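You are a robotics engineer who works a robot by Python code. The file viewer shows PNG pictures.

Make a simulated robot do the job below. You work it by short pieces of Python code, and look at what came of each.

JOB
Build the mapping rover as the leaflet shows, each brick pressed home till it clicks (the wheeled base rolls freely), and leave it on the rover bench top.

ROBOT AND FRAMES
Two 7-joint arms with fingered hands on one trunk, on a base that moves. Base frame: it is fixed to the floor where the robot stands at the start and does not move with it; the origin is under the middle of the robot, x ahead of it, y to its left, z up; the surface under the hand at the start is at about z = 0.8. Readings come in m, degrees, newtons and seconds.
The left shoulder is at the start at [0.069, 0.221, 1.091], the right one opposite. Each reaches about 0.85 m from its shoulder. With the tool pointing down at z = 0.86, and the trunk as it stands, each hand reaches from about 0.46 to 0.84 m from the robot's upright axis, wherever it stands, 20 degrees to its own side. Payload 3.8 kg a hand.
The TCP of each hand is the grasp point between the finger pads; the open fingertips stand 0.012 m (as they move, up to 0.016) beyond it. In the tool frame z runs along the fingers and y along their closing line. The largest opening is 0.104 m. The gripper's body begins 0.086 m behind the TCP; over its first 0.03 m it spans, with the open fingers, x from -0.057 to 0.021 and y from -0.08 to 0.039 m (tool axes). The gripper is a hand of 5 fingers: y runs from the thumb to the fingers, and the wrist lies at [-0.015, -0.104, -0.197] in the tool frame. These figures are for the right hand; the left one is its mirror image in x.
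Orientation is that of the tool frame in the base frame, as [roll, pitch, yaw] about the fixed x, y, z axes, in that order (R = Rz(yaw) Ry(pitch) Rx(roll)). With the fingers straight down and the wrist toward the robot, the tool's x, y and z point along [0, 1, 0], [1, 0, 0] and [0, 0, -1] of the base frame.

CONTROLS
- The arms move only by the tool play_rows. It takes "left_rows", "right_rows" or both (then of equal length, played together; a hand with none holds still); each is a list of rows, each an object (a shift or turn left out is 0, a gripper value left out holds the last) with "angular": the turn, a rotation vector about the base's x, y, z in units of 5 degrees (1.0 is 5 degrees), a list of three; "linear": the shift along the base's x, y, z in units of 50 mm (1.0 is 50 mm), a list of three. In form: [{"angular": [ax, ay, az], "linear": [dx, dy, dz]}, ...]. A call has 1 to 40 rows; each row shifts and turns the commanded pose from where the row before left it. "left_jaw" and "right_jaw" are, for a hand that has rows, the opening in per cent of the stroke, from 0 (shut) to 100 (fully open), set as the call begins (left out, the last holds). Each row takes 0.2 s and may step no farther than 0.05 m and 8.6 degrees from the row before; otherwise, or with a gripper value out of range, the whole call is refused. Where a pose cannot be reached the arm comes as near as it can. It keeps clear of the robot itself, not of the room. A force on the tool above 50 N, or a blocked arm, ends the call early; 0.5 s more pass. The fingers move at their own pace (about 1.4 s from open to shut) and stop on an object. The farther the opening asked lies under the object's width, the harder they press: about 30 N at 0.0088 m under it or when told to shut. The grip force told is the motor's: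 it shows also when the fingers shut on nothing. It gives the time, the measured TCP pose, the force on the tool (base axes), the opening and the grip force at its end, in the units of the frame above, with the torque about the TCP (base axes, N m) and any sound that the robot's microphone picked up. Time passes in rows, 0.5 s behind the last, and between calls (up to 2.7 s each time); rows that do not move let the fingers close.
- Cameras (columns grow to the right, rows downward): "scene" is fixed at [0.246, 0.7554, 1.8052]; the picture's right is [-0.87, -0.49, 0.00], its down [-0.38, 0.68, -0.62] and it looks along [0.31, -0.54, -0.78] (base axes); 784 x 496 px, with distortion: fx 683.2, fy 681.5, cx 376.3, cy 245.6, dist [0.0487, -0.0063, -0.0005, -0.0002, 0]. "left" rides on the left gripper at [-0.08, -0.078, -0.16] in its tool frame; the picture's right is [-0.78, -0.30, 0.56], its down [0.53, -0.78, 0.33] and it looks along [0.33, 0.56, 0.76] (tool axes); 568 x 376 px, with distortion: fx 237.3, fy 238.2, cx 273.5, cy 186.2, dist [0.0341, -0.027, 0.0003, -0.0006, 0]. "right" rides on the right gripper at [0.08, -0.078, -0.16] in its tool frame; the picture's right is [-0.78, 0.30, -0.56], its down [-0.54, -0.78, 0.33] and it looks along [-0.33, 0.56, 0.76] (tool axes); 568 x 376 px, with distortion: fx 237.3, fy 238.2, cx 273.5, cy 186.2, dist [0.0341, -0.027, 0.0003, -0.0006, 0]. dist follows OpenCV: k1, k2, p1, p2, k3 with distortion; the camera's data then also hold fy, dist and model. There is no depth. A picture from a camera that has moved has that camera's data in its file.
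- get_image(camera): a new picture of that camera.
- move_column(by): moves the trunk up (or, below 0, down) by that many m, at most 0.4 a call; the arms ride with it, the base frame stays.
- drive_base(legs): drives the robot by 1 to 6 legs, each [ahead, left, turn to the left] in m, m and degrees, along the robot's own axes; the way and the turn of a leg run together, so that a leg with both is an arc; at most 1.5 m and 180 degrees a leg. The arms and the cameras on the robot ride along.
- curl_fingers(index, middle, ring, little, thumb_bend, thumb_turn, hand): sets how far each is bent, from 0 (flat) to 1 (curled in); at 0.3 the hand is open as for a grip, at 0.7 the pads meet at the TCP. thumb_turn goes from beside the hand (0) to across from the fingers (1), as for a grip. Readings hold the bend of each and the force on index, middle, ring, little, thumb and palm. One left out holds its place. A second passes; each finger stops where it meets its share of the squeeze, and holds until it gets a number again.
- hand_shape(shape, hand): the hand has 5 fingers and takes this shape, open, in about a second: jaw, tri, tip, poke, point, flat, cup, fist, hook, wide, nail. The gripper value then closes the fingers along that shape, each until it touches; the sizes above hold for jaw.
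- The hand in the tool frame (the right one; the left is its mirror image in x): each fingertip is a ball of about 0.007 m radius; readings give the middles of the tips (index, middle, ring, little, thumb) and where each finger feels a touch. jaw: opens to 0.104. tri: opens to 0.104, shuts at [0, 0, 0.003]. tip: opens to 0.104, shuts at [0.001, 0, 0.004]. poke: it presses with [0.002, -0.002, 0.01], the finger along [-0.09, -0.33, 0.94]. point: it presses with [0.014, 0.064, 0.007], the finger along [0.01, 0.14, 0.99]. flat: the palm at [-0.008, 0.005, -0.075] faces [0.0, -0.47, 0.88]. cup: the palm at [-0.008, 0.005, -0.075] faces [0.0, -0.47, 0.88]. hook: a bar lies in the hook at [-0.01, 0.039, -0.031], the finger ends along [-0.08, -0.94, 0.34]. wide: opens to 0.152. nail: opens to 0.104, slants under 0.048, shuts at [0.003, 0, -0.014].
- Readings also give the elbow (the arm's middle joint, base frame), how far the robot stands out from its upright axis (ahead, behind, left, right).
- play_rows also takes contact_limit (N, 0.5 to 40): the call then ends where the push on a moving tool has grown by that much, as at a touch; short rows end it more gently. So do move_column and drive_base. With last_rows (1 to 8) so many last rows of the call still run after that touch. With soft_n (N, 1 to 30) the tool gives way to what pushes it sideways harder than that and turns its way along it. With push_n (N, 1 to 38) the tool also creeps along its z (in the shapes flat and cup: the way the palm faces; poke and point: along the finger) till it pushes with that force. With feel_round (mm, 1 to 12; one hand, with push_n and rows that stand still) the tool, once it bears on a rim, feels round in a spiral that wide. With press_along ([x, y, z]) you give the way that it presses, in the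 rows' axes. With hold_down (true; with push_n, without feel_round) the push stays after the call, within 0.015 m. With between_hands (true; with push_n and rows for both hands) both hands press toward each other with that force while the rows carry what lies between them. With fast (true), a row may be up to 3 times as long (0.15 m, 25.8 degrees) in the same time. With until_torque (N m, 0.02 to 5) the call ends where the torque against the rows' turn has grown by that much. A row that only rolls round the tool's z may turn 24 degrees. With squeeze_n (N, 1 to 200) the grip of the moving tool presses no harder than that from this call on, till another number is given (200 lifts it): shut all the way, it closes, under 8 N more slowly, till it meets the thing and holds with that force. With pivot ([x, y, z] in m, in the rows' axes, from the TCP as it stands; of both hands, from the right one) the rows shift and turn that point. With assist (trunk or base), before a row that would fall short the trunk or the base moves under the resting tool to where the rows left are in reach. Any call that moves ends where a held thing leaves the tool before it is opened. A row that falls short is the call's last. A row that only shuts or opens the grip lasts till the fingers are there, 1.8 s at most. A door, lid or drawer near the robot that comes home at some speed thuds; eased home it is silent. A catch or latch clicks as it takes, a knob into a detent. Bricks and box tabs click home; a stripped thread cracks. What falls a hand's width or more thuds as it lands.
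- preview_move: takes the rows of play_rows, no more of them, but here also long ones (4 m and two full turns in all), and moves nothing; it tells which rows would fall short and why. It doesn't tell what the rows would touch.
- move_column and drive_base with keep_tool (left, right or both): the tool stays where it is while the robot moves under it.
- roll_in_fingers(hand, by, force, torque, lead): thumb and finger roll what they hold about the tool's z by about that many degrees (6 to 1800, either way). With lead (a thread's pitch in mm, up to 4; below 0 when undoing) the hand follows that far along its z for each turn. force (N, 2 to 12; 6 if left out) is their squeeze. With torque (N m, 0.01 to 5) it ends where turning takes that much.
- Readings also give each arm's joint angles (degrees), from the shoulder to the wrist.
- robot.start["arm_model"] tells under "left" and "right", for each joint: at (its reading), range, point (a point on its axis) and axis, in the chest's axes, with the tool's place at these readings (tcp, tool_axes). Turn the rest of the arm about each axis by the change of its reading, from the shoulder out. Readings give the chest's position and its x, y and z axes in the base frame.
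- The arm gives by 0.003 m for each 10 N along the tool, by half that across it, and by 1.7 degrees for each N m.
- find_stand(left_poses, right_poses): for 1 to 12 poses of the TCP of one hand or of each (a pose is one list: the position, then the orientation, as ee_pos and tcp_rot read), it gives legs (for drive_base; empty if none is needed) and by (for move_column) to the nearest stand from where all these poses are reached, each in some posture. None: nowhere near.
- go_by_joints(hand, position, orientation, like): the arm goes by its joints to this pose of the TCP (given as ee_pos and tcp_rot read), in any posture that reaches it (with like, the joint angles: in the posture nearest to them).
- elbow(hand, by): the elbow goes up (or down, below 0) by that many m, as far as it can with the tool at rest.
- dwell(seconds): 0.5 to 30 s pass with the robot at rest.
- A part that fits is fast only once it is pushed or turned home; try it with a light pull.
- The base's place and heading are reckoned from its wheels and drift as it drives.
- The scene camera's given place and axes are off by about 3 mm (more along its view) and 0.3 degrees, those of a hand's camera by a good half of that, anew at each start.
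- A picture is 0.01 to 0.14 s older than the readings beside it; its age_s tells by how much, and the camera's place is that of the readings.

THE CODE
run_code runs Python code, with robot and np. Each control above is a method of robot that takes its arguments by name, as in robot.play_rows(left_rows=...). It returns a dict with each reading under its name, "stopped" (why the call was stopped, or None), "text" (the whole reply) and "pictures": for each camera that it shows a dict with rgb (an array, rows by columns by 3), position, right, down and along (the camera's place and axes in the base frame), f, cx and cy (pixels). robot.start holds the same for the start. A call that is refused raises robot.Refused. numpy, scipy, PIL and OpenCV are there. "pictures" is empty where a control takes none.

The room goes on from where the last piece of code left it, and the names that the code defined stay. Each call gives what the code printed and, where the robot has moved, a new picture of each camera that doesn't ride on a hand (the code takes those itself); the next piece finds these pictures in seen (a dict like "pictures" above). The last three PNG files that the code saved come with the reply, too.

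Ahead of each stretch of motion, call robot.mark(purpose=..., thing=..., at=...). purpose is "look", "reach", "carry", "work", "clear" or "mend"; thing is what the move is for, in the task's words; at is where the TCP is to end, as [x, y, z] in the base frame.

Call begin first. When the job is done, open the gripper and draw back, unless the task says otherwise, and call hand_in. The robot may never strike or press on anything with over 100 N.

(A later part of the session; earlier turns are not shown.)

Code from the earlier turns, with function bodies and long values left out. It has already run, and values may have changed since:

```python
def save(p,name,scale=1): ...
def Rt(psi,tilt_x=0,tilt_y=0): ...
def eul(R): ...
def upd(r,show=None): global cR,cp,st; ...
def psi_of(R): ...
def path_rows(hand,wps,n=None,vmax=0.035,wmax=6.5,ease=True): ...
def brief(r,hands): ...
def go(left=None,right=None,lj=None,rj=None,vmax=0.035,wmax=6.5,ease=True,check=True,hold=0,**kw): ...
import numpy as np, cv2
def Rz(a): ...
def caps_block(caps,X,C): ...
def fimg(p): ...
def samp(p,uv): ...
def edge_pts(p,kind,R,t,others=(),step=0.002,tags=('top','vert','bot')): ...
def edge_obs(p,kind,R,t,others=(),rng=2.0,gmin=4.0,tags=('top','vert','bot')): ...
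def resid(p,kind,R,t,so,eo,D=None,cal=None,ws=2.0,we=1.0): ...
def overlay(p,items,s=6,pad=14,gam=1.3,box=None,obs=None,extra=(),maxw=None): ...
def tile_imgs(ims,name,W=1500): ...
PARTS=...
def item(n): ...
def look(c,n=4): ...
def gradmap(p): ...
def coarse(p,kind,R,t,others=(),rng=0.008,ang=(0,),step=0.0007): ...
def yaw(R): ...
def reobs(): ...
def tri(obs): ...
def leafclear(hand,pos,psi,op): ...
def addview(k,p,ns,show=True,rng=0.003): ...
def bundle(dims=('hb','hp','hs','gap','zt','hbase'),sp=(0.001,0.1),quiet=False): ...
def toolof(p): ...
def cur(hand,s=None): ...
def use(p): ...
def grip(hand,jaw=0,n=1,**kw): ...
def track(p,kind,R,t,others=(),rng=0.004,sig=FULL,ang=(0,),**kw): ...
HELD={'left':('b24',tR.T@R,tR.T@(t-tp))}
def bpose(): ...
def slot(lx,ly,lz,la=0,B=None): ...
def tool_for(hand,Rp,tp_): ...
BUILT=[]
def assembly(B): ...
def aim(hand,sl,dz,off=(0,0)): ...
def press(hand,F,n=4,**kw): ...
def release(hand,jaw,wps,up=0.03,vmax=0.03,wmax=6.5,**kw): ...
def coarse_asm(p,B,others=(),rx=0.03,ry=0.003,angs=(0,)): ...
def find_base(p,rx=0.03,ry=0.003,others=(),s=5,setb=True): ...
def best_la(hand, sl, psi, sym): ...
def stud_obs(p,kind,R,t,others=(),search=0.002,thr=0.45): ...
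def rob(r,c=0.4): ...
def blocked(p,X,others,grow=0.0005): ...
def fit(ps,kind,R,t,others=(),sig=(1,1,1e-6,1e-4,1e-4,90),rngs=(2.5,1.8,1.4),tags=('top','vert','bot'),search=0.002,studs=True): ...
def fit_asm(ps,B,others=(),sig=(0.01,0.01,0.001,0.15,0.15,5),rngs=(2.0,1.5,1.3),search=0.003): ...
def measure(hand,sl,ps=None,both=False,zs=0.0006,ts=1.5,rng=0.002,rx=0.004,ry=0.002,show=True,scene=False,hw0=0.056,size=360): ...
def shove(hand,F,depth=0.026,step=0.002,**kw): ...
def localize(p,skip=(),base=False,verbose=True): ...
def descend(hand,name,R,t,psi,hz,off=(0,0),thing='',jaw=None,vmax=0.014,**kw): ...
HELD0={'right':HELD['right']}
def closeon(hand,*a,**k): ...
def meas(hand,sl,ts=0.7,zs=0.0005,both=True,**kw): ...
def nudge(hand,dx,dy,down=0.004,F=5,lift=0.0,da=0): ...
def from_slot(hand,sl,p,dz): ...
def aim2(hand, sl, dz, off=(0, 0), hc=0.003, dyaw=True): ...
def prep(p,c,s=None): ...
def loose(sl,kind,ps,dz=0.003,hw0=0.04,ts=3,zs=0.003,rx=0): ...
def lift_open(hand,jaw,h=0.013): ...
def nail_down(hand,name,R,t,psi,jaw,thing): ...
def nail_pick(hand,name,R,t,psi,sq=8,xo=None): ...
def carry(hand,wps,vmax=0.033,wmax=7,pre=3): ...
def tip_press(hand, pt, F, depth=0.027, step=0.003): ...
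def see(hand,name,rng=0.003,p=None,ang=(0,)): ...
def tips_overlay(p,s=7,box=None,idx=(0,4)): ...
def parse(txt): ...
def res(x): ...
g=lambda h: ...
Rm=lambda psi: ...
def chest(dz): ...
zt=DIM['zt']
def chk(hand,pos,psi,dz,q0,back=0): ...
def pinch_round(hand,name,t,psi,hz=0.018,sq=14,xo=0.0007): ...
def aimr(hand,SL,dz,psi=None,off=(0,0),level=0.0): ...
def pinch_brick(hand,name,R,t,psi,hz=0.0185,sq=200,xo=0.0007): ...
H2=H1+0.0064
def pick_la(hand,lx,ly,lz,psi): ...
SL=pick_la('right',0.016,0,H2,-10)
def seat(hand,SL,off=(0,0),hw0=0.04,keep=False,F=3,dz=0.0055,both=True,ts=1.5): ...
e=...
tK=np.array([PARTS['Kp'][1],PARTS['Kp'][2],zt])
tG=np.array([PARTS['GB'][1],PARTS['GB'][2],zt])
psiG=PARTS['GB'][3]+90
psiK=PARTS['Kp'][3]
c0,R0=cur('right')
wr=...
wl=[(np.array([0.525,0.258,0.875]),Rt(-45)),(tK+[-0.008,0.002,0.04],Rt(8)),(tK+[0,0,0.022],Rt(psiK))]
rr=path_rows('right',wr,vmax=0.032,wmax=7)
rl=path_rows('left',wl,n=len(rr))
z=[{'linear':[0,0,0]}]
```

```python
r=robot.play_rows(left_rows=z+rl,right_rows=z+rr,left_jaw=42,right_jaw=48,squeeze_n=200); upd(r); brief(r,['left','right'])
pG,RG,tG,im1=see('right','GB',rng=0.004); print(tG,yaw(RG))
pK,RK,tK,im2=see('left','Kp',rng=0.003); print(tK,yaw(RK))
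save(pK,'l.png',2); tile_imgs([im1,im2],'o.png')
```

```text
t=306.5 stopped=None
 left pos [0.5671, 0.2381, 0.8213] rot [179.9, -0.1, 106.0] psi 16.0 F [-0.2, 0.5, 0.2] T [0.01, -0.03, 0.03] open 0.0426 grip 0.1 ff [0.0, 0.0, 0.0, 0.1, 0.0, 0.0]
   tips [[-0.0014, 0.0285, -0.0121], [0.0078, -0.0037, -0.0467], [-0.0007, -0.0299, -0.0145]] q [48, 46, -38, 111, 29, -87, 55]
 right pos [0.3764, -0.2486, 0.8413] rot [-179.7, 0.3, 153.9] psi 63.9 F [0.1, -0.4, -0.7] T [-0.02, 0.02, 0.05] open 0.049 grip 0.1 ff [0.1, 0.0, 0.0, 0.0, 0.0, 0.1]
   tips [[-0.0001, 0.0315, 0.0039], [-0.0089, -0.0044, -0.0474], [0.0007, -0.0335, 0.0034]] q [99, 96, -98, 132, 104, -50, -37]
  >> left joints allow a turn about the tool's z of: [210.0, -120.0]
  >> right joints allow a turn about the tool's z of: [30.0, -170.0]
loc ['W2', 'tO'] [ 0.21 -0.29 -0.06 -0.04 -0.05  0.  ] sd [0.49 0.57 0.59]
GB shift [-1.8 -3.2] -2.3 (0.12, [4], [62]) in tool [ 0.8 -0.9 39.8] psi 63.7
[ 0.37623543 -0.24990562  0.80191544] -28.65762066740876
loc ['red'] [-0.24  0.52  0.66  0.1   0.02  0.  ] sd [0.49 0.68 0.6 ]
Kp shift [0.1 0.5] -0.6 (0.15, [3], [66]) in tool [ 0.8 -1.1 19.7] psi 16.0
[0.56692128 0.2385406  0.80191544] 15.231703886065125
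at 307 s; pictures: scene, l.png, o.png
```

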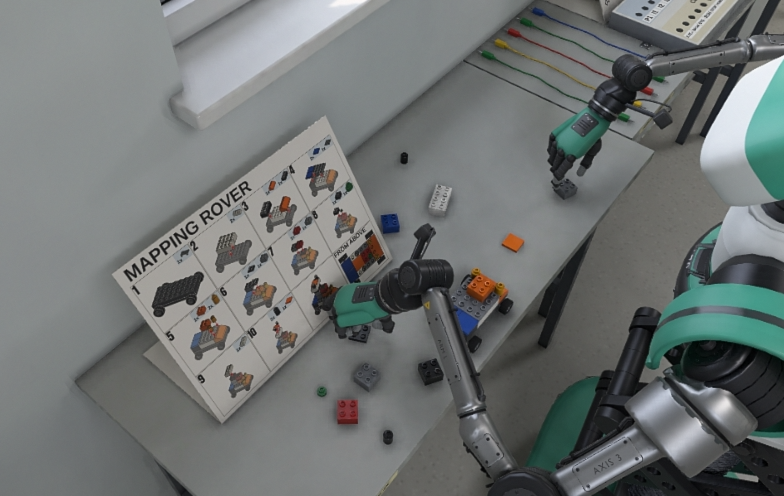

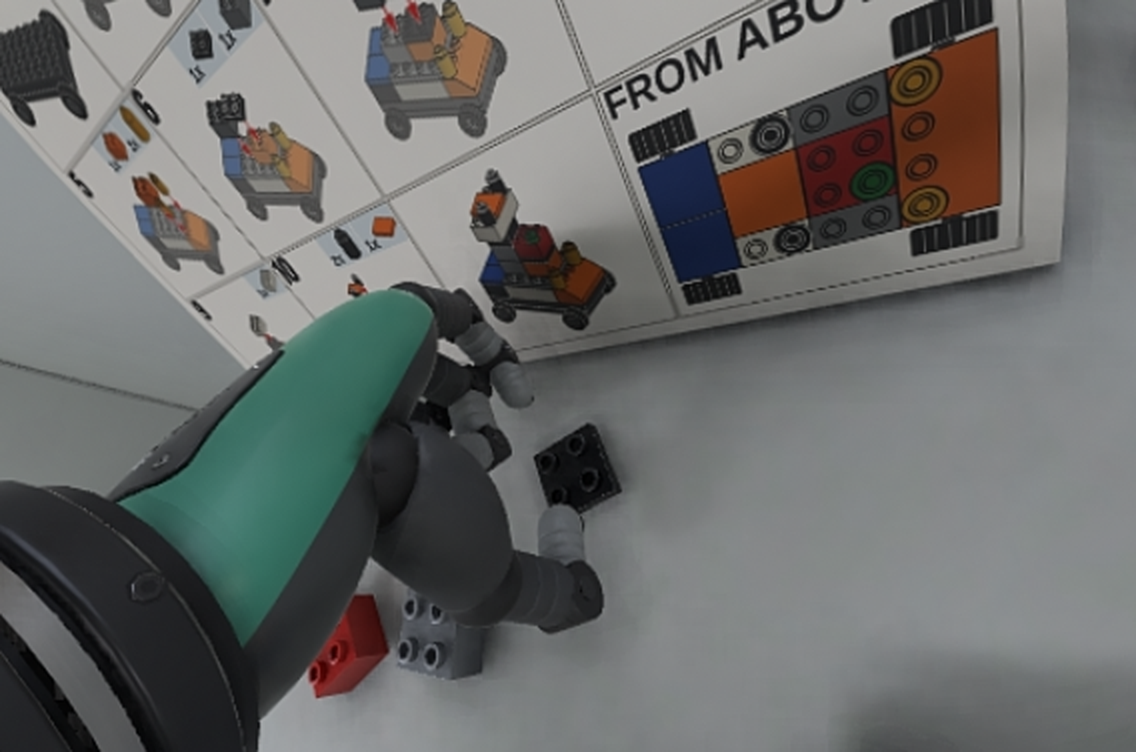

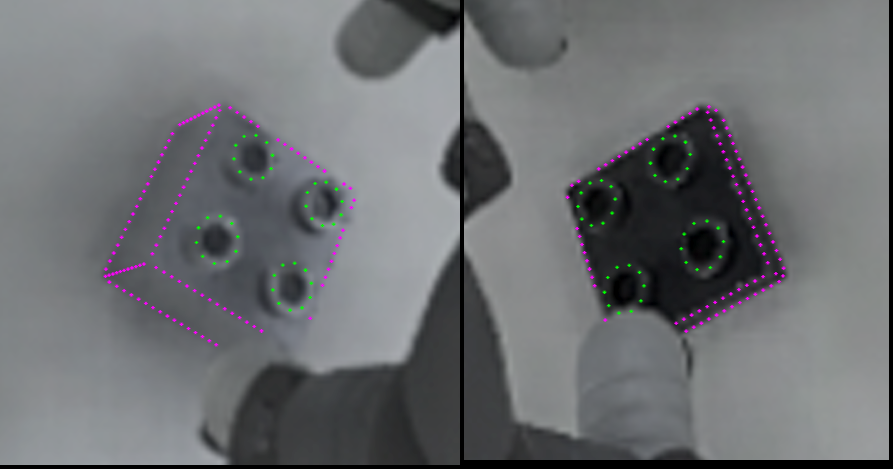

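```python
out=nail_pick('left','Kp',RK,tK,yaw(RK))
print(type(out))
robot.mark(purpose='reach',thing='grey 2x2 brick',at=[float(tG[0]),float(tG[1]),zt+0.0185])
p=pinch_brick('right','GB',RG,tG,yaw(RG)+90)
pl=look('left'); localize(pl); Pt,Rl=toolof(pl); k,Rh,th=HELD['left']
tile_imgs([overlay(pl,[(k,Rl@Rh,Pt+Rl@th)],s=8)],'l.png')
```

```text
t=308.9 stopped=stopped in row 8 (left hand): the force on the tool changed by as much as was asked; the commanded pose now lies on the row's line, as far along as the tool got
 left pos [0.5659, 0.24, 0.7943] rot [179.8, 0.3, 104.9] psi 14.9 F [0.2, -0.3, -0.2] T [-0.01, -0.05, -0.01] open 0.0427 grip 0.0 ff [1.0, 0.1, 0.0, 0.0, 0.0, 0.0]
   tips [[-0.0006, 0.0287, -0.013], [0.0078, -0.0037, -0.0467], [-0.0007, -0.0299, -0.0145]] q [44, 47, -38, 110, 27, -82, 55]
  >> left_touch: [[-0.0049, 0.0255, -0.0061], -, -, -, -]
  >> left joints allow a turn about the tool's z of: [200.0, -50.0]
  >> stopped in row 8 (left hand): the force on the tool changed by as much as was asked; the commanded pose now lies on the row's line, as far along as the tool got
t=310.8 stopped=None
 left pos [0.5655, 0.2399, 0.7931] rot [179.9, 0.4, 104.9] psi 14.9 F [-1.8, -0.5, 2.9] T [-0.02, 0.0, -0.02] open 0.0272 grip 7.8 ff [9.7, 0.0, 0.0, 0.0, 9.4, 0.1]
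   tips [[-0.002, 0.0193, -0.0135], [0.0078, -0.005, -0.055], [-0.0023, -0.0222, -0.0152]] q [44, 47, -38, 110, 27, -82, 55]
  >> left_mean force: [-0.76, -0.1, 2.52]
  >> left_touch: [[0.0006, 0.015, -0.01], -, -, -, [-0.0004, -0.0168, -0.0087]]
  >> right_mean force: [0.13, -0.08, 0.25]
  >> left joints allow a turn about the tool's z of: [200.0, -50.0]
in tool [-2.5 -1.2 -8.7] 14.9 (0.17, [3], [45])
<class 'tuple'>
t=312.4 stopped=None
 right pos [0.3778, -0.249, 0.8224] rot [179.9, 0.1, 151.3] psi 61.3 F [0.0, 0.5, 0.1] T [0.0, -0.02, -0.01] open 0.049 grip 0.0 ff [0.0, 0.0, 0.1, 0.1, 0.0, 0.0]
   tips [[-0.0001, 0.0315, 0.0039], [-0.0089, -0.0044, -0.0474], [0.0007, -0.0335, 0.0034]] q [97, 96, -100, 132, 101, -46, -35]
  >> left_touch: [[0.0002, 0.0155, -0.0106], -, -, -, [0.0006, -0.0174, -0.0096]]
  >> right joints allow a turn about the tool's z of: [30.0, -180.0]
loc ['W2', 'tO'] [-0.69 -0.25  0.21 -0.04 -0.06  0.06] sd [0.46 0.55 0.56]
GB shift [-1.3 -3.2] -2.3 (0.09, [4], [66]) in tool [ 0.7 -0.5 20.3] psi 61.4
t=314.1 stopped=None
 right pos [0.3778, -0.249, 0.8225] rot [179.9, 0.1, 151.3] psi 61.3 F [0.2, 0.0, -0.3] T [0.01, -0.01, 0.02] open 0.0197 grip 29.8 ff [29.2, 0.1, 0.1, 0.0, 29.3, 0.0]
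   tips [[0.0, 0.0182, 0.0044], [-0.0073, -0.0028, -0.0519], [-0.0003, -0.0217, 0.0035]] q [97, 96, -100, 132, 101, -46, -35]
  >> left_mean force: [-0.48, 0.08, 3.45]
  >> left_touch: [[0.0004, 0.0149, -0.0093], -, -, -, [0.0005, -0.0166, -0.0089]]
  >> right_mean force: [0.11, 0.01, 0.06]
  >> right_touch: [[0.0, 0.0137, 0.0045], -, -, -, [0.0002, -0.0173, 0.0027]]
  >> right joints allow a turn about the tool's z of: [30.0, -180.0]
loc ['W2', 'tO'] [-0.74 -0.33  0.25 -0.03 -0.06  0.04] sd [0.46 0.55 0.55]
held [ 0.9 -1.6 20.2] [ -1.1   0.5 -28.1] (0.08, [3], [48])
loc ['GA'] [-1.24 -0.17  0.03 -0.01  0.08  0.07] sd [0.39 0.64 0.57]
at 314 s; pictures: scene, o.png, l.png
```

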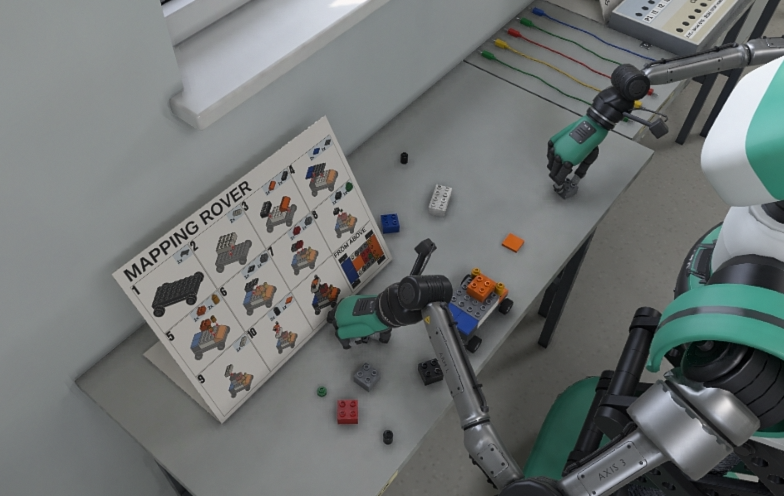

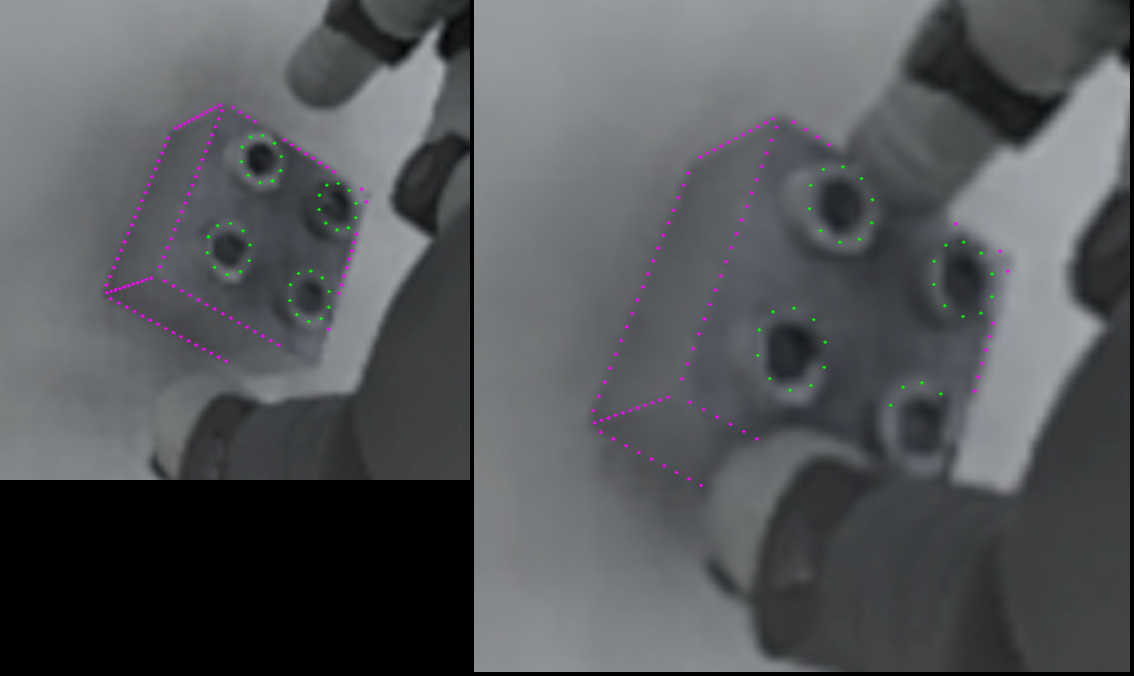

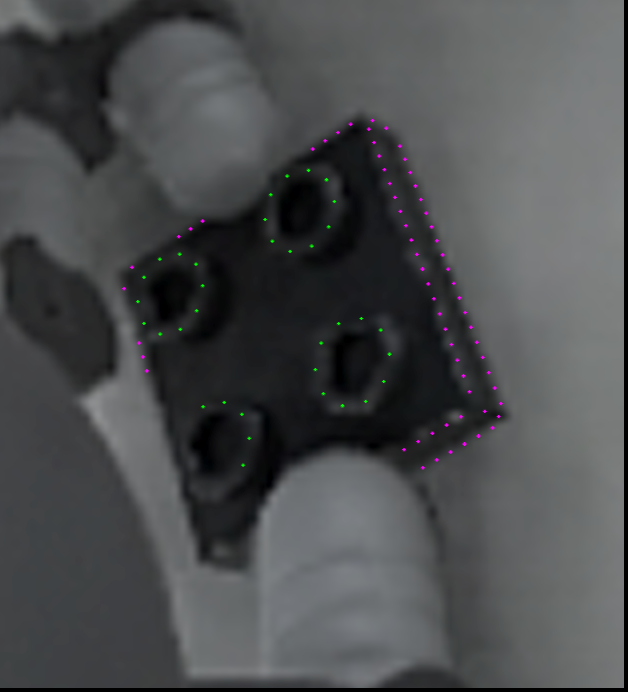

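```python
SLK=pick_la('left',0.016,0,H2+0.0192,-10)
pos,Rr=aim('left',SLK,0.0); print(SLK,pos,psi_of(Rr))
robot.mark(purpose='carry',thing='black 2x2 plate',at=[float(x) for x in pos])
r=robot.move_column(by=0.08); upd(r); brief(r,['left','right'])
pl=look('left'); localize(pl); Pt,Rl=toolof(pl); k,Rh,th=HELD['left']
o=fit(pl,k,Rl@Rh,Pt+Rl@th,sig=(0.002,0.002,0.0006,5,5,3)); print(np.round(Rl.T@(o[1]-Pt)*1000,1),eul(o[0]),o[-1])
tile_imgs([overlay(pl,[(k,o[0],o[1])],s=8)],'l.png')
```

```text
(0.016, 0, 0.0768, 90) [0.41646955 0.09996389 0.87079982] -9.648679307073905
t=315.7 stopped=None
 left pos [0.5661, 0.24, 0.8697] rot [-180.0, 0.2, 104.9] psi 14.9 F [0.2, -0.2, 0.1] T [-0.02, -0.03, -0.04] open 0.0266 grip 8.3 ff [7.6, 0.0, 0.1, 0.1, 7.5, 0.1]
   tips [[-0.002, 0.0193, -0.0135], [0.0078, -0.0016, -0.059], [-0.0023, -0.0222, -0.0152]] q [33, 33, -26, 102, 18, -84, 42]
 right pos [0.3796, -0.2493, 0.8995] rot [180.0, -0.1, 151.4] psi 61.4 F [0.2, -0.2, 0.0] T [0.02, 0.0, 0.01] open 0.0197 grip 30.0 ff [28.9, 0.0, 0.0, 0.0, 28.9, 0.0]
   tips [[0.0, 0.0182, 0.0044], [-0.0077, -0.0019, -0.0588], [-0.0003, -0.0217, 0.0035]] q [53, 90, -62, 126, 102, -45, -36]
  >> left_touch: [[0.0003, 0.0155, -0.0095], -, -, -, [-0.0004, -0.0177, -0.009]]
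  >> right_touch: [[-0.0004, 0.0143, 0.004], -, -, -, [0.0001, -0.0166, 0.0033]]
loc ['red'] [-1.29  0.09  0.03  0.01  0.11  0.11] sd [0.51 0.67 0.65]
[-2.9 -1.5 -8.7] [ 3.90339425  1.36681986 15.92637485] (0.1, [2], [47])
at 316 s; pictures: scene, l.png
```

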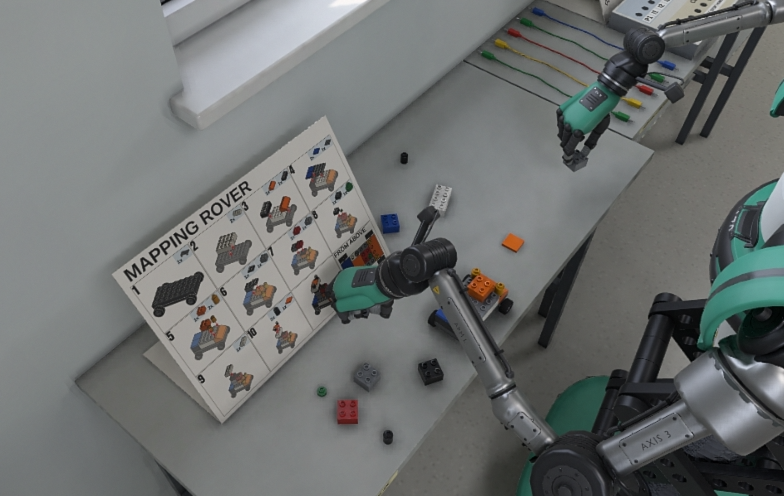

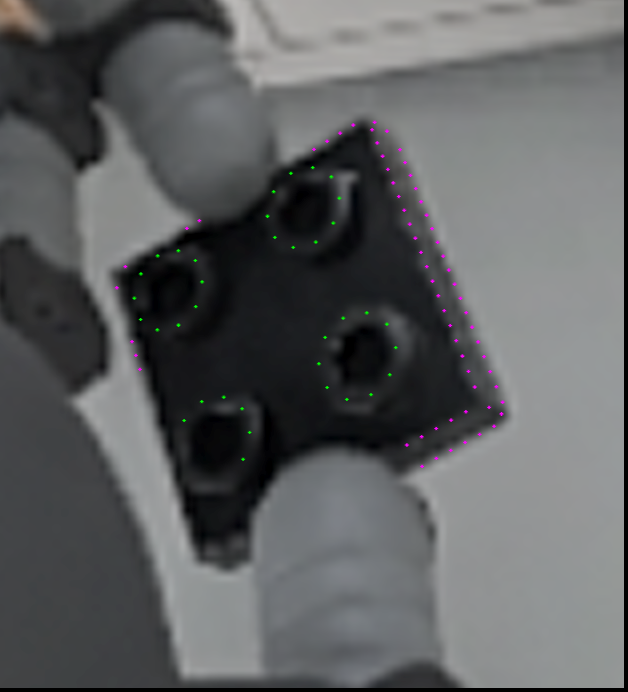

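```python
HELD['left']=(k,Rl.T@o[0],Rl.T@(o[1]-Pt)); HELD0['left']=HELD['left']; use(pl)
SL=SLK
pos,Rr=aim2('left',SL,0.012); print(pos,psi_of(Rr),eul(Rr))
wl=[(np.array([0.53,0.20,0.888]),Rt(8)),(pos+[0.018,0.016,0.008],Rr),(pos,Rr)]
wr=[(np.array([0.41,-0.16,0.902]),Rt(61)),(np.array([0.415,-0.08,0.905]),Rt(60))]
r=go(left=wl,right=wr,vmax=0.025)
ps,e,ea=meas('left',SL,ts=4,zs=0.0006,rng=0,rx=0.003,hw0=0.04)
save(ps[1],'r.png',2)
```

```text
[0.41679679 0.10044841 0.88283376] -10.606364136305894 [-179.90242865    0.20410217   79.39398344]
t=318.3 stopped=None
 left pos [0.4163, 0.1005, 0.8849] rot [-179.8, 0.0, 79.3] psi -10.7 F [-0.4, -0.3, 0.3] T [-0.03, 0.02, 0.04] open 0.0259 grip 7.9 ff [7.6, 0.0, 0.0, 0.1, 7.6, 0.0]
   tips [[-0.002, 0.0193, -0.0135], [0.0078, -0.0016, -0.059], [-0.0008, -0.0216, -0.0151]] q [22, 34, -35, 132, 18, -90, 39]
 right pos [0.4125, -0.0806, 0.9064] rot [-179.9, 0.1, 149.9] psi 59.9 F [-0.2, -0.1, 0.3] T [0.02, 0.01, -0.01] open 0.0197 grip 29.9 ff [28.9, 0.0, 0.0, 0.0, 28.9, 0.1]
   tips [[0.0, 0.0182, 0.0044], [-0.0077, -0.0019, -0.0588], [-0.0003, -0.0217, 0.0035]] q [58, 57, -64, 124, 69, -59, 2]
  >> left_touch: [[0.0008, 0.0151, -0.0098], -, -, -, [0.0012, -0.0169, -0.0086]]
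  >> right_touch: [[0.0001, 0.0136, 0.0038], -, -, -, [0.0001, -0.0171, 0.003]]
  >> left joints allow a turn about the tool's z of: [230.0, -40.0]
  >> right joints allow a turn about the tool's z of: [150.0, -180.0]
held in tool [-1.76 -1.39 -8.27] obs [(0, 44), (3, 46)] | base [[417.3, 113.6, 802.8], [417.5, 114.0, 801.9]] [ -0.01  -0.09 -99.84]
OFF (rover axes, mm) [-2.09 -0.23 13.74] deg [-2.23 10.53 -2.52] sd [0.28 0.24 0.36 0.8  0.78 0.58]
at 318 s; pictures: scene, a.png, r.png
```

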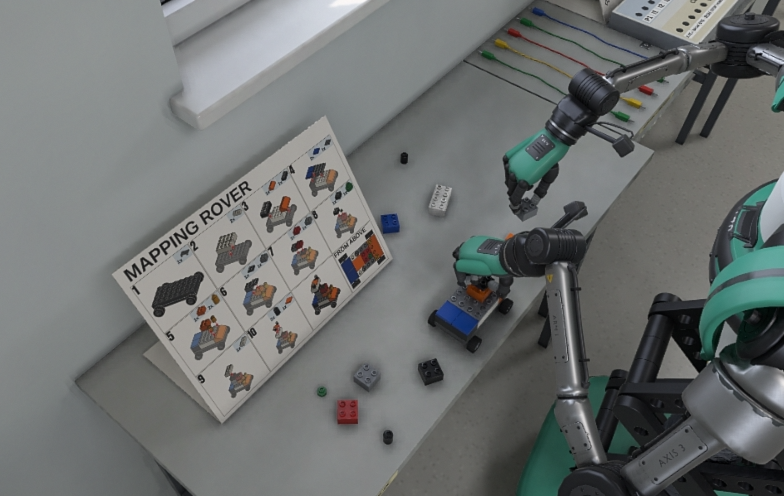

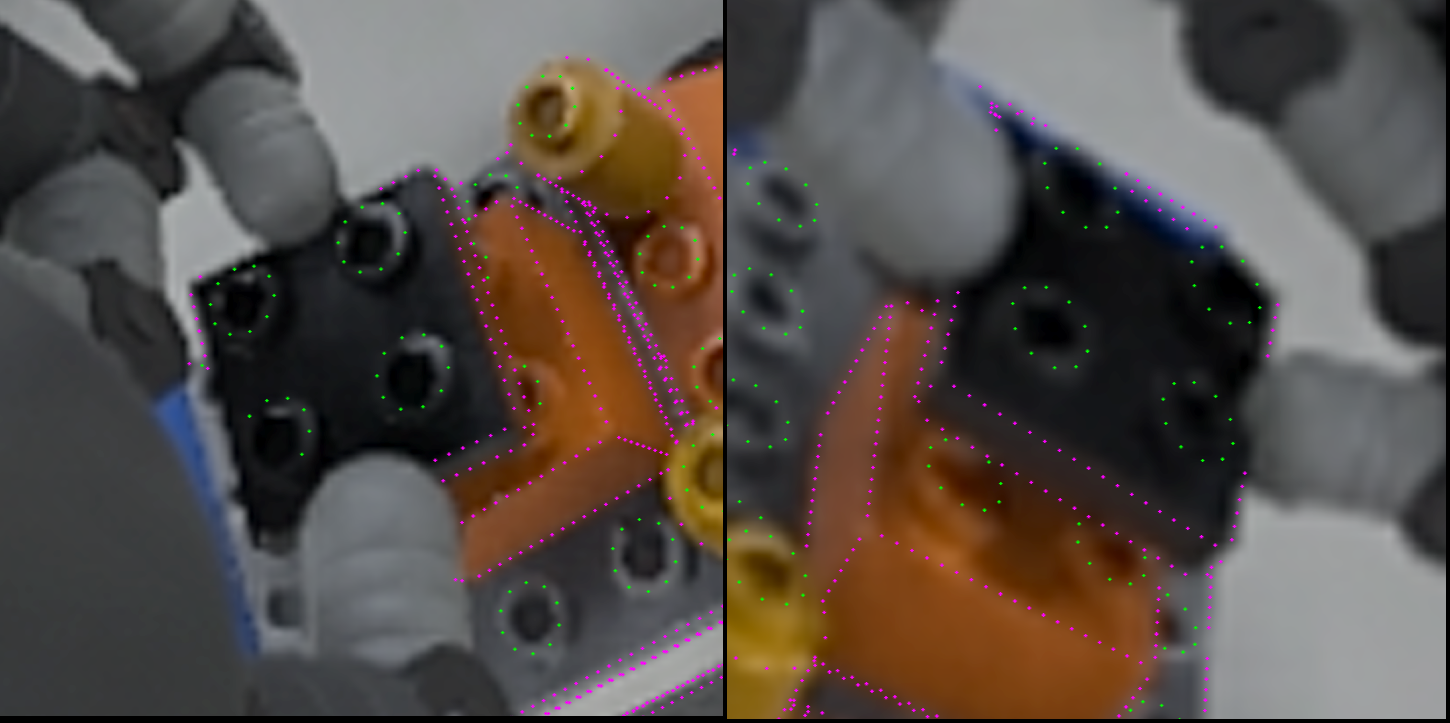

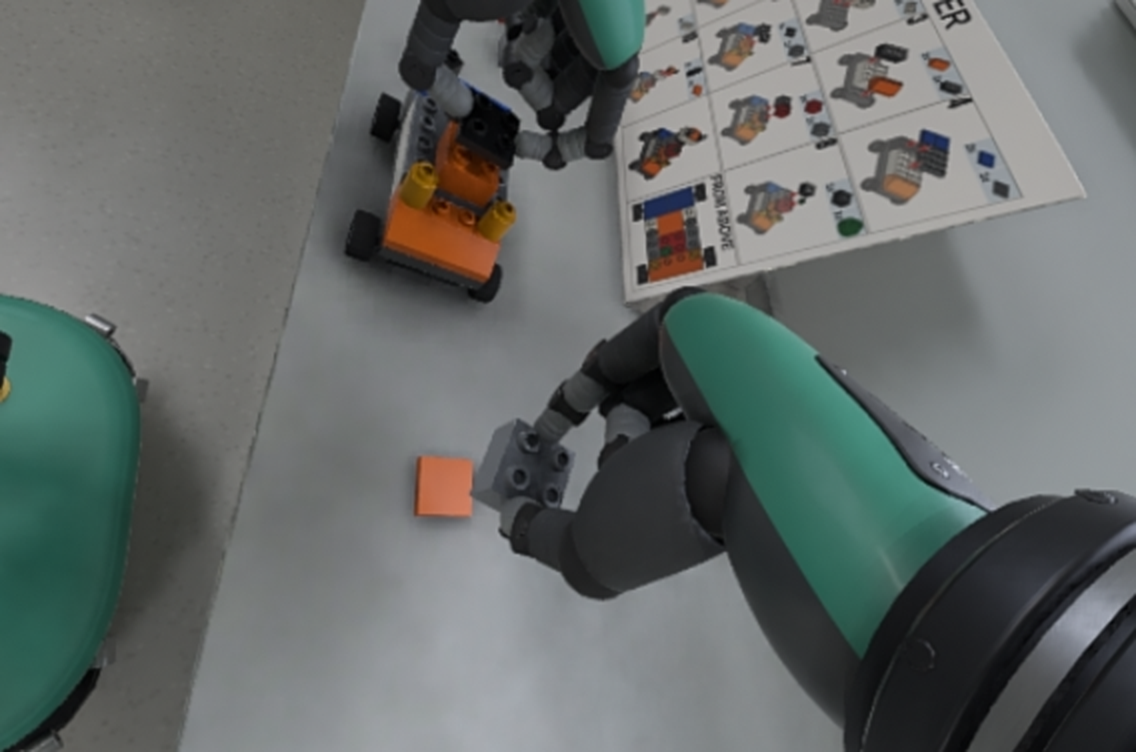

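```python
pos,Rr=aim2('left',SL,0.0078); print(pos,psi_of(Rr))
r=go(left=[(pos,Rr)],vmax=0.003,wmax=2)
ps,e,ea=meas('left',SL,ts=4,zs=0.0006,rng=0,rx=0.001,hw0=0.035)
```

```text
[0.41616227 0.10011063 0.87920103] -8.01282519433602
t=319.4 stopped=None
 left pos [0.4159, 0.0988, 0.8797] rot [-179.8, 0.0, 81.7] psi -8.3 F [0.3, 0.1, -0.2] T [-0.01, 0.01, 0.01] open 0.0259 grip 7.5 ff [7.2, 0.1, 0.1, 0.0, 7.3, 0.0]
   tips [[-0.002, 0.0193, -0.0135], [0.0078, -0.0016, -0.059], [-0.0022, -0.0223, -0.0131]] q [22, 34, -36, 132, 15, -91, 41]
  >> left_touch: [[0.0012, 0.0149, -0.0097], -, -, -, [-0.0001, -0.0174, -0.0089]]
  >> right_touch: [[0.0001, 0.0141, 0.0041], -, -, -, [0.0013, -0.0175, 0.0027]]
  >> left joints allow a turn about the tool's z of: [230.0, -40.0]
held in tool [-2.   -1.15 -7.65] obs [(1, 39), (2, 51)] | base [[417.2, 113.4, 802.9], [417.0, 113.9, 801.9]] [ -0.05  -0.03 -99.82]
OFF (rover axes, mm) [-0.35  0.68  6.75] deg [-1.12  8.72  1.35] sd [0.32 0.23 0.36 0.94 0.7  0.65]
at 319 s; pictures: scene, a.png
```

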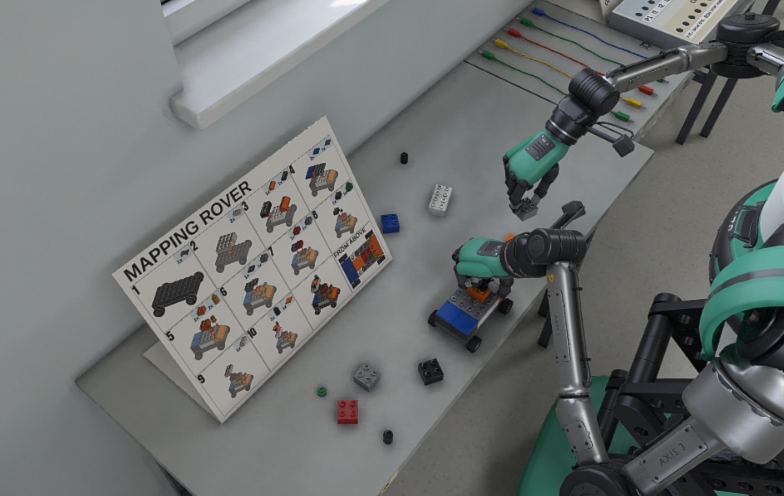

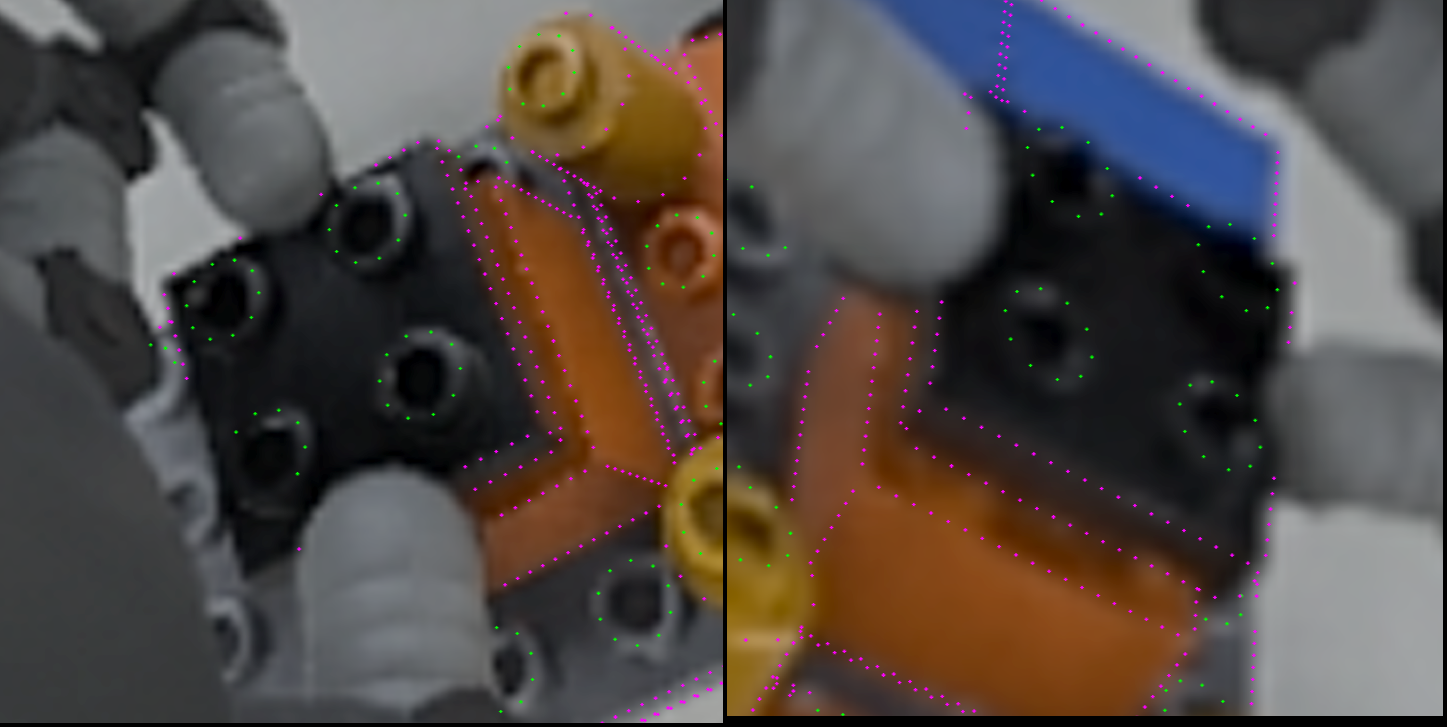

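```python
r=nudge('left',0.0,-0.0005,down=0.006,F=3,da=-0.7)
ps,e,ea=meas('left',SL,ts=8,zs=0.0008,rng=0,rx=0.001,hw0=0.035)
```

```text
t=321.3 stopped=stopped in row 6 (left hand): the force on the tool changed by as much as was asked; the commanded pose now lies on the row's line, as far along as the tool got
 left pos [0.4164, 0.1001, 0.8734] rot [-179.7, 0.1, 81.4] psi -8.6 F [0.6, -0.5, 1.1] T [0.02, 0.0, -0.02] open 0.026 grip 7.9 ff [8.2, 0.1, 0.1, 0.1, 8.1, 0.0]
   tips [[-0.002, 0.0193, -0.0135], [0.0078, -0.0016, -0.059], [-0.0022, -0.0218, -0.0154]] q [21, 34, -36, 132, 15, -90, 41]
  >> left_touch: [[0.0003, 0.0153, -0.0096], -, -, -, [0.0, -0.0168, -0.0094]]
  >> right_touch: [[-0.0002, 0.0138, 0.0047], -, -, -, [0.0014, -0.0176, 0.0021]]
  >> left joints allow a turn about the tool's z of: [230.0, -40.0]
  >> stopped in row 6 (left hand): the force on the tool changed by as much as was asked; the commanded pose now lies on the row's line, as far along as the tool got
held in tool [-1.98 -1.11 -6.89] obs [(2, 44), (2, 45)] | base [[417.4, 114.6, 803.1], [417.4, 115.1, 801.4]] [  0.02  -0.04 -99.76]
OFF (rover axes, mm) [-0.46  0.25  1.45] deg [-0.24  8.28  0.1 ] sd [0.26 0.23 0.32 0.8  0.87 0.45]
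at 321 s; pictures: scene, a.png
```

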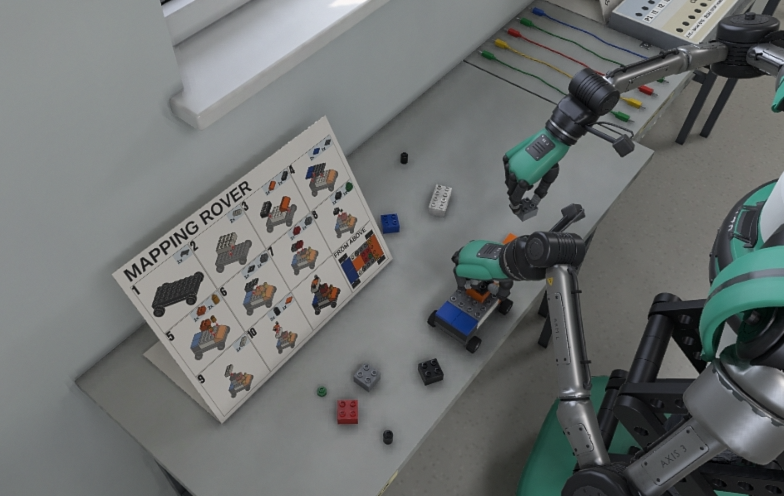

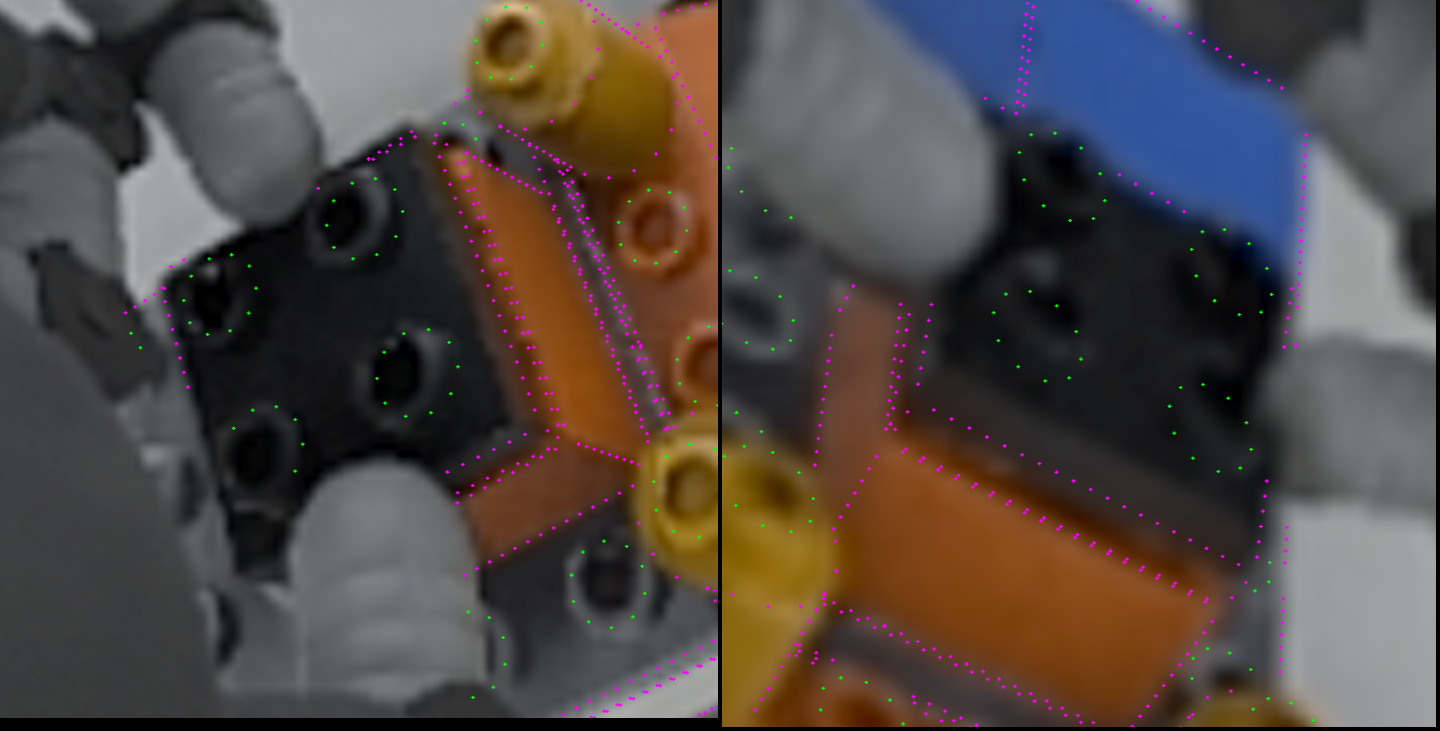

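```python
def refit(hand,SL,ps,dz=0.003,hw0=0.035,ts=2,zs=0.001):
    from_slot(hand,SL,ps[0],dz); HELD0[hand]=HELD[hand]
    return measure(hand,SL,ps=ps,both=len(ps)>1,ts=ts,zs=zs,rng=0,rx=0,hw0=hw0,bs=0.0008)
ps,e,ea=refit('left',SL,ps)
```

```text
held in tool [-2.76 -1.1  -8.35] obs [(2, 44), (4, 46)] | base [[417.5, 114.6, 802.8], [417.4, 115.0, 801.5]] [ -0.03  -0.04 -99.86]
OFF (rover axes, mm) [0.37 0.1  3.17] deg [-0.3   0.82  0.07] sd [0.28 0.24 0.37 0.72 0.72 0.51]
at 321 s; pictures: a.png
```

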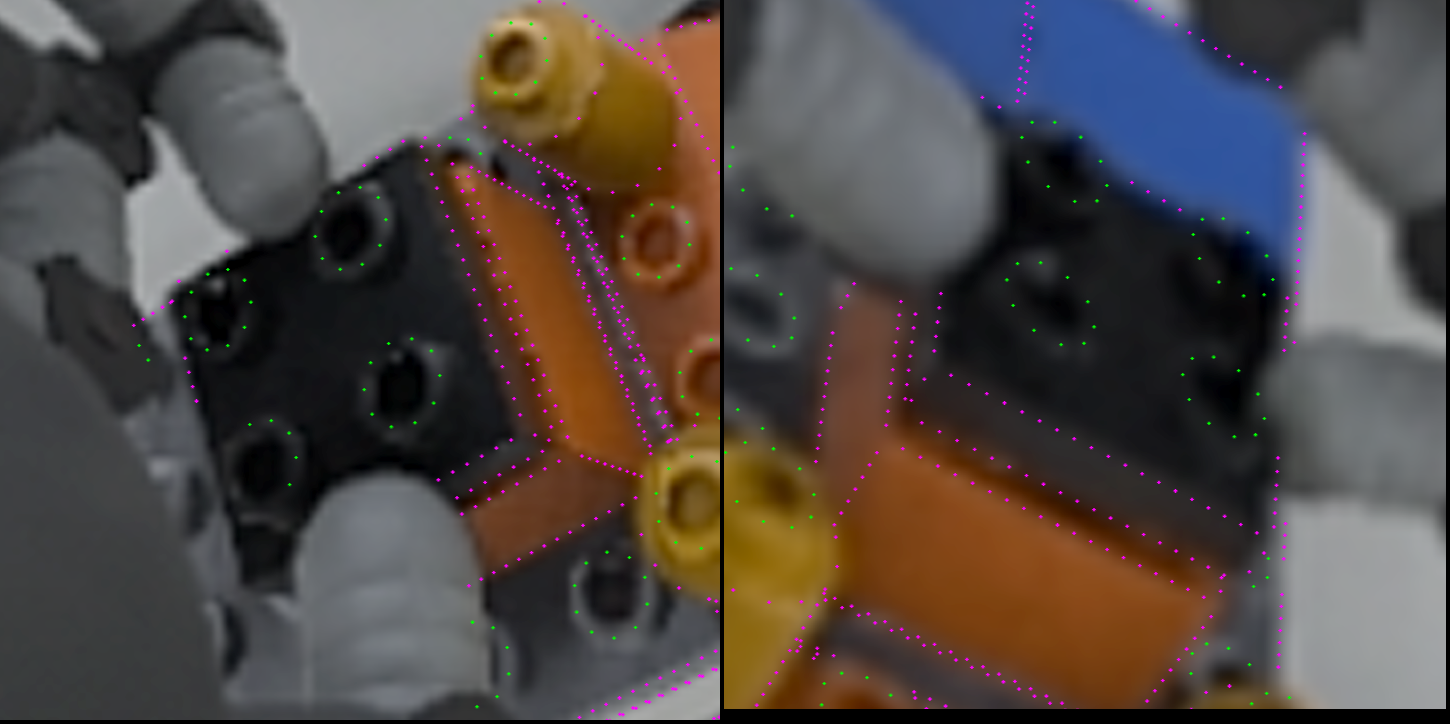

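```python
robot.mark(purpose='work',thing='black 2x2 plate',at=[float(x) for x in cur('left')[0]-[0,0,0.003]])
rows=[{'linear':[0,0,0]}]*2+[{'linear':[0,0,-0.002/0.05]}]*8
r=robot.play_rows(left_rows=rows,left_jaw=0,squeeze_n=26,contact_limit=19); upd(r); brief(r,['left'])
ps=[look('left'),look('right')]
for q in ps: localize(q)
ps,e,ea=refit('left',SL,ps,dz=0.0005)
```

```text
t=324.2 stopped=stopped in row 10 (left hand): the force on the tool changed by as much as was asked; the commanded pose now lies on the row's line, as far along as the tool got
 left pos [0.4176, 0.099, 0.8706] rot [179.5, 0.3, 81.6] psi -8.4 F [1.0, -0.8, 3.3] T [0.0, 0.06, 0.04] open 0.0239 grip 26.1 ff [24.5, 0.0, 0.0, 0.0, 23.3, 0.0]
   tips [[-0.0047, 0.019, -0.0132], [0.0078, -0.0016, -0.059], [-0.0021, -0.0217, -0.0138]] q [20, 34, -36, 132, 14, -88, 41]
  >> left_touch: [[-0.0017, 0.0153, -0.0094], -, -, -, [-0.0002, -0.0168, -0.0077]]
  >> right_touch: [[-0.0005, 0.0148, 0.0039], -, -, -, [0.001, -0.0187, 0.003]]
  >> left joints allow a turn about the tool's z of: [230.0, -40.0]
  >> heard: click
  >> stopped in row 10 (left hand): the force on the tool changed by as much as was asked; the commanded pose now lies on the row's line, as far along as the tool got
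loc ['W2', 'tO', 'blue'] [-1.18 -0.12  0.11  0.03  0.08  0.09] sd [0.34 0.44 0.49]
loc ['tO'] [-0.12 -0.14 -0.15 -0.02  0.02 -0.01] sd [0.54 0.52 0.75]
held in tool [-2.79 -1.23 -8.62] obs [(1, 11), (4, 32)] | base [[417.9, 111.9, 803.2], [418.5, 111.1, 801.9]] [  -0.08    0.01 -101.27]
OFF (rover axes, mm) [-0.17  0.23 -0.54] deg [ 0.04  0.34 -0.98] sd [0.44 0.25 0.43 0.78 0.71 0.62]
at 324 s; pictures: scene, a.png
```

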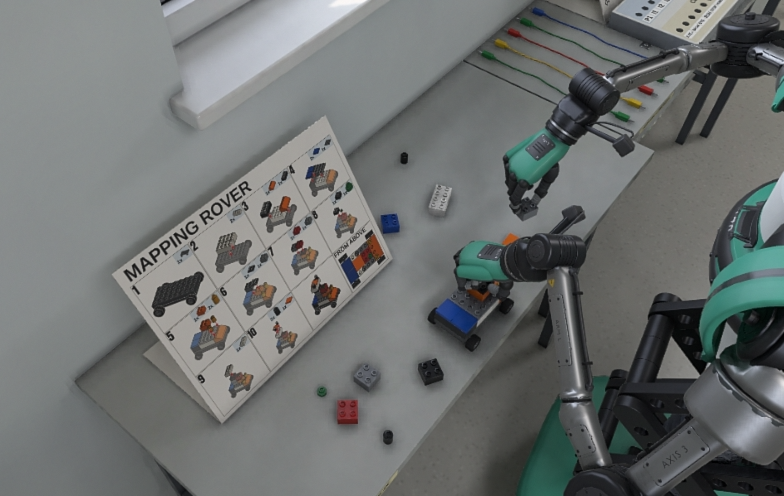

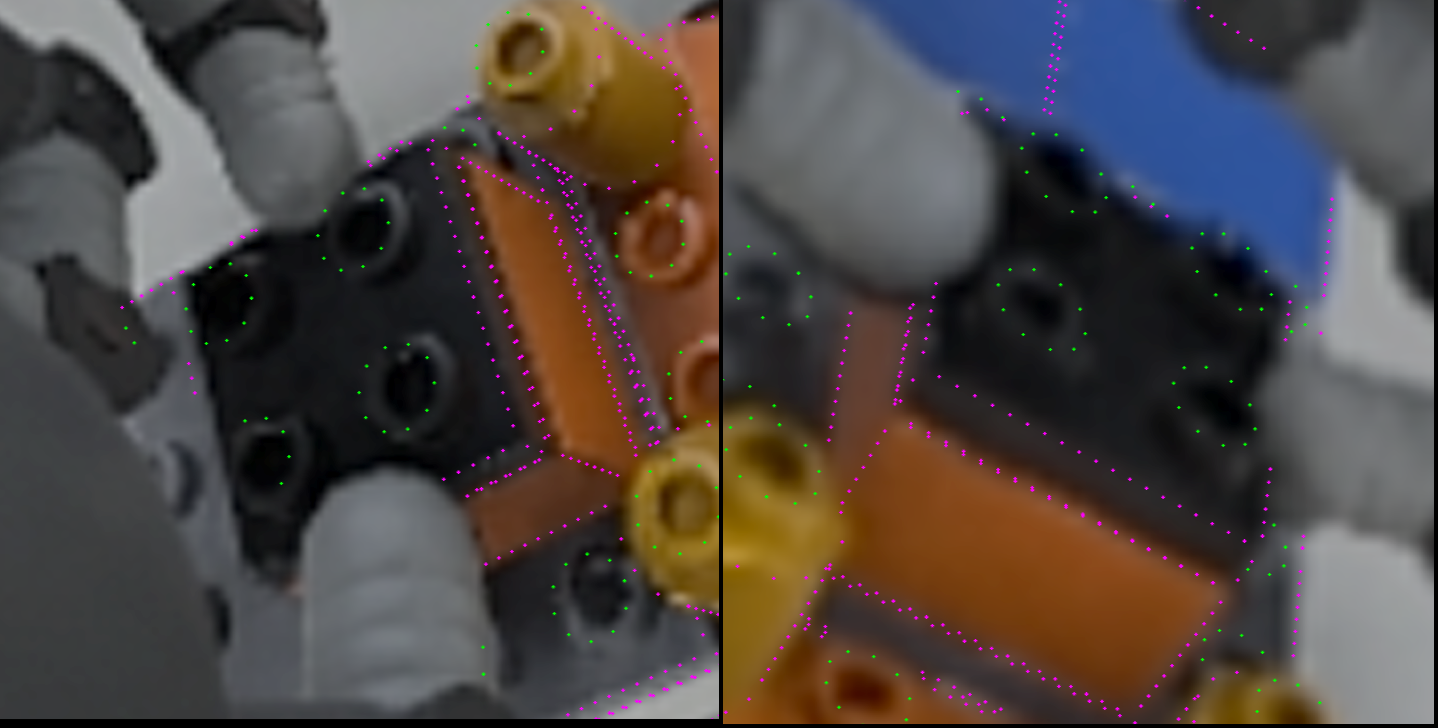

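```python
BUILT.append(('Kp','p22',0.016,0,H2+0.0192,0)); HELD.pop('left',None)
tR=np.array([PARTS['red'][1],PARTS['red'][2],zt]); psiR=PARTS['red'][3]-90
robot.mark(purpose='reach',thing='red 2x2 brick',at=[float(tR[0]),float(tR[1]),zt+0.0185])
use(ps[0]); c0,R0=cur('left')
wl=[(c0+[0,0,0.010],R0),(c0+[0.002,0.004,0.024],R0),(np.array([0.46,0.21,0.90]),Rt(-28)),(tR+[-0.008,-0.03,0.075],Rt(psiR+4)),(tR+[0,0,0.055],Rt(psiR))]
rows=z+z+path_rows('left',wl,vmax=0.032,wmax=7)
print(robot.preview_move(left_rows=rows)['text'][:60])
r=robot.play_rows(left_rows=rows,left_jaw=42,squeeze_n=200); upd(r); brief(r,['left'])
r=robot.hand_shape(shape='tip',hand='left'); upd(r); brief(r,['left'])
pR,RR,tR,im=see('left','red',rng=0.003); print(tR,yaw(RR))
save(pR,'l.png',2); tile_imgs([im],'o.png')
```

```text
every row is in reach
left fingertips at the last pose, as n
t=328.6 stopped=None
 left pos [0.5059, 0.3731, 0.855] rot [-179.3, 0.0, 29.5] psi -60.5 F [0.2, 0.2, -1.3] T [-0.02, -0.02, -0.02] open 0.0431 grip 0.0 ff [0.0, 0.0, 0.0, 0.0, 0.0, 0.0]
   tips [[-0.001, 0.0289, -0.0138], [0.0084, -0.0031, -0.0483], [-0.0007, -0.0303, -0.0147]] q [30, 53, -13, 81, 85, -79, -61]
  >> right_touch: [[0.0002, 0.0142, 0.0047], -, -, -, [0.0008, -0.017, 0.0037]]
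  >> left joints allow a turn about the tool's z of: [120.0, -260.0]
t=329.5 stopped=None
 left pos [0.5058, 0.3731, 0.855] rot [-179.2, -0.2, 29.6] psi -60.4 F [0.0, 0.0, -0.2] T [-0.02, 0.01, -0.01] open 0.0922 grip 0.0 ff [0.0, 0.1, 0.1, 0.0, 0.0, 0.0]
   tips [[-0.0001, 0.0569, 0.0031], [0.0084, -0.0031, -0.0483], [-0.0011, -0.0591, 0.0022]] q [30, 53, -13, 81, 85, -79, -60]
  >> right_touch: [[-0.0001, 0.0143, 0.004], -, -, -, [0.0024, -0.0173, 0.0034]]
loc ['GA', 'K22'] [ 0.07 -0.35 -0.48 -0.02  0.03  0.02] sd [0.43 0.4  0.35]
red shift [-0.1  0.1] 0.9 (0.09, [4], [98]) in tool [ 2.2  0.4 52.8] psi -60.3
[0.50871466 0.37454415 0.80191544] 30.921399700260352
at 330 s; pictures: scene, l.png, o.png
```

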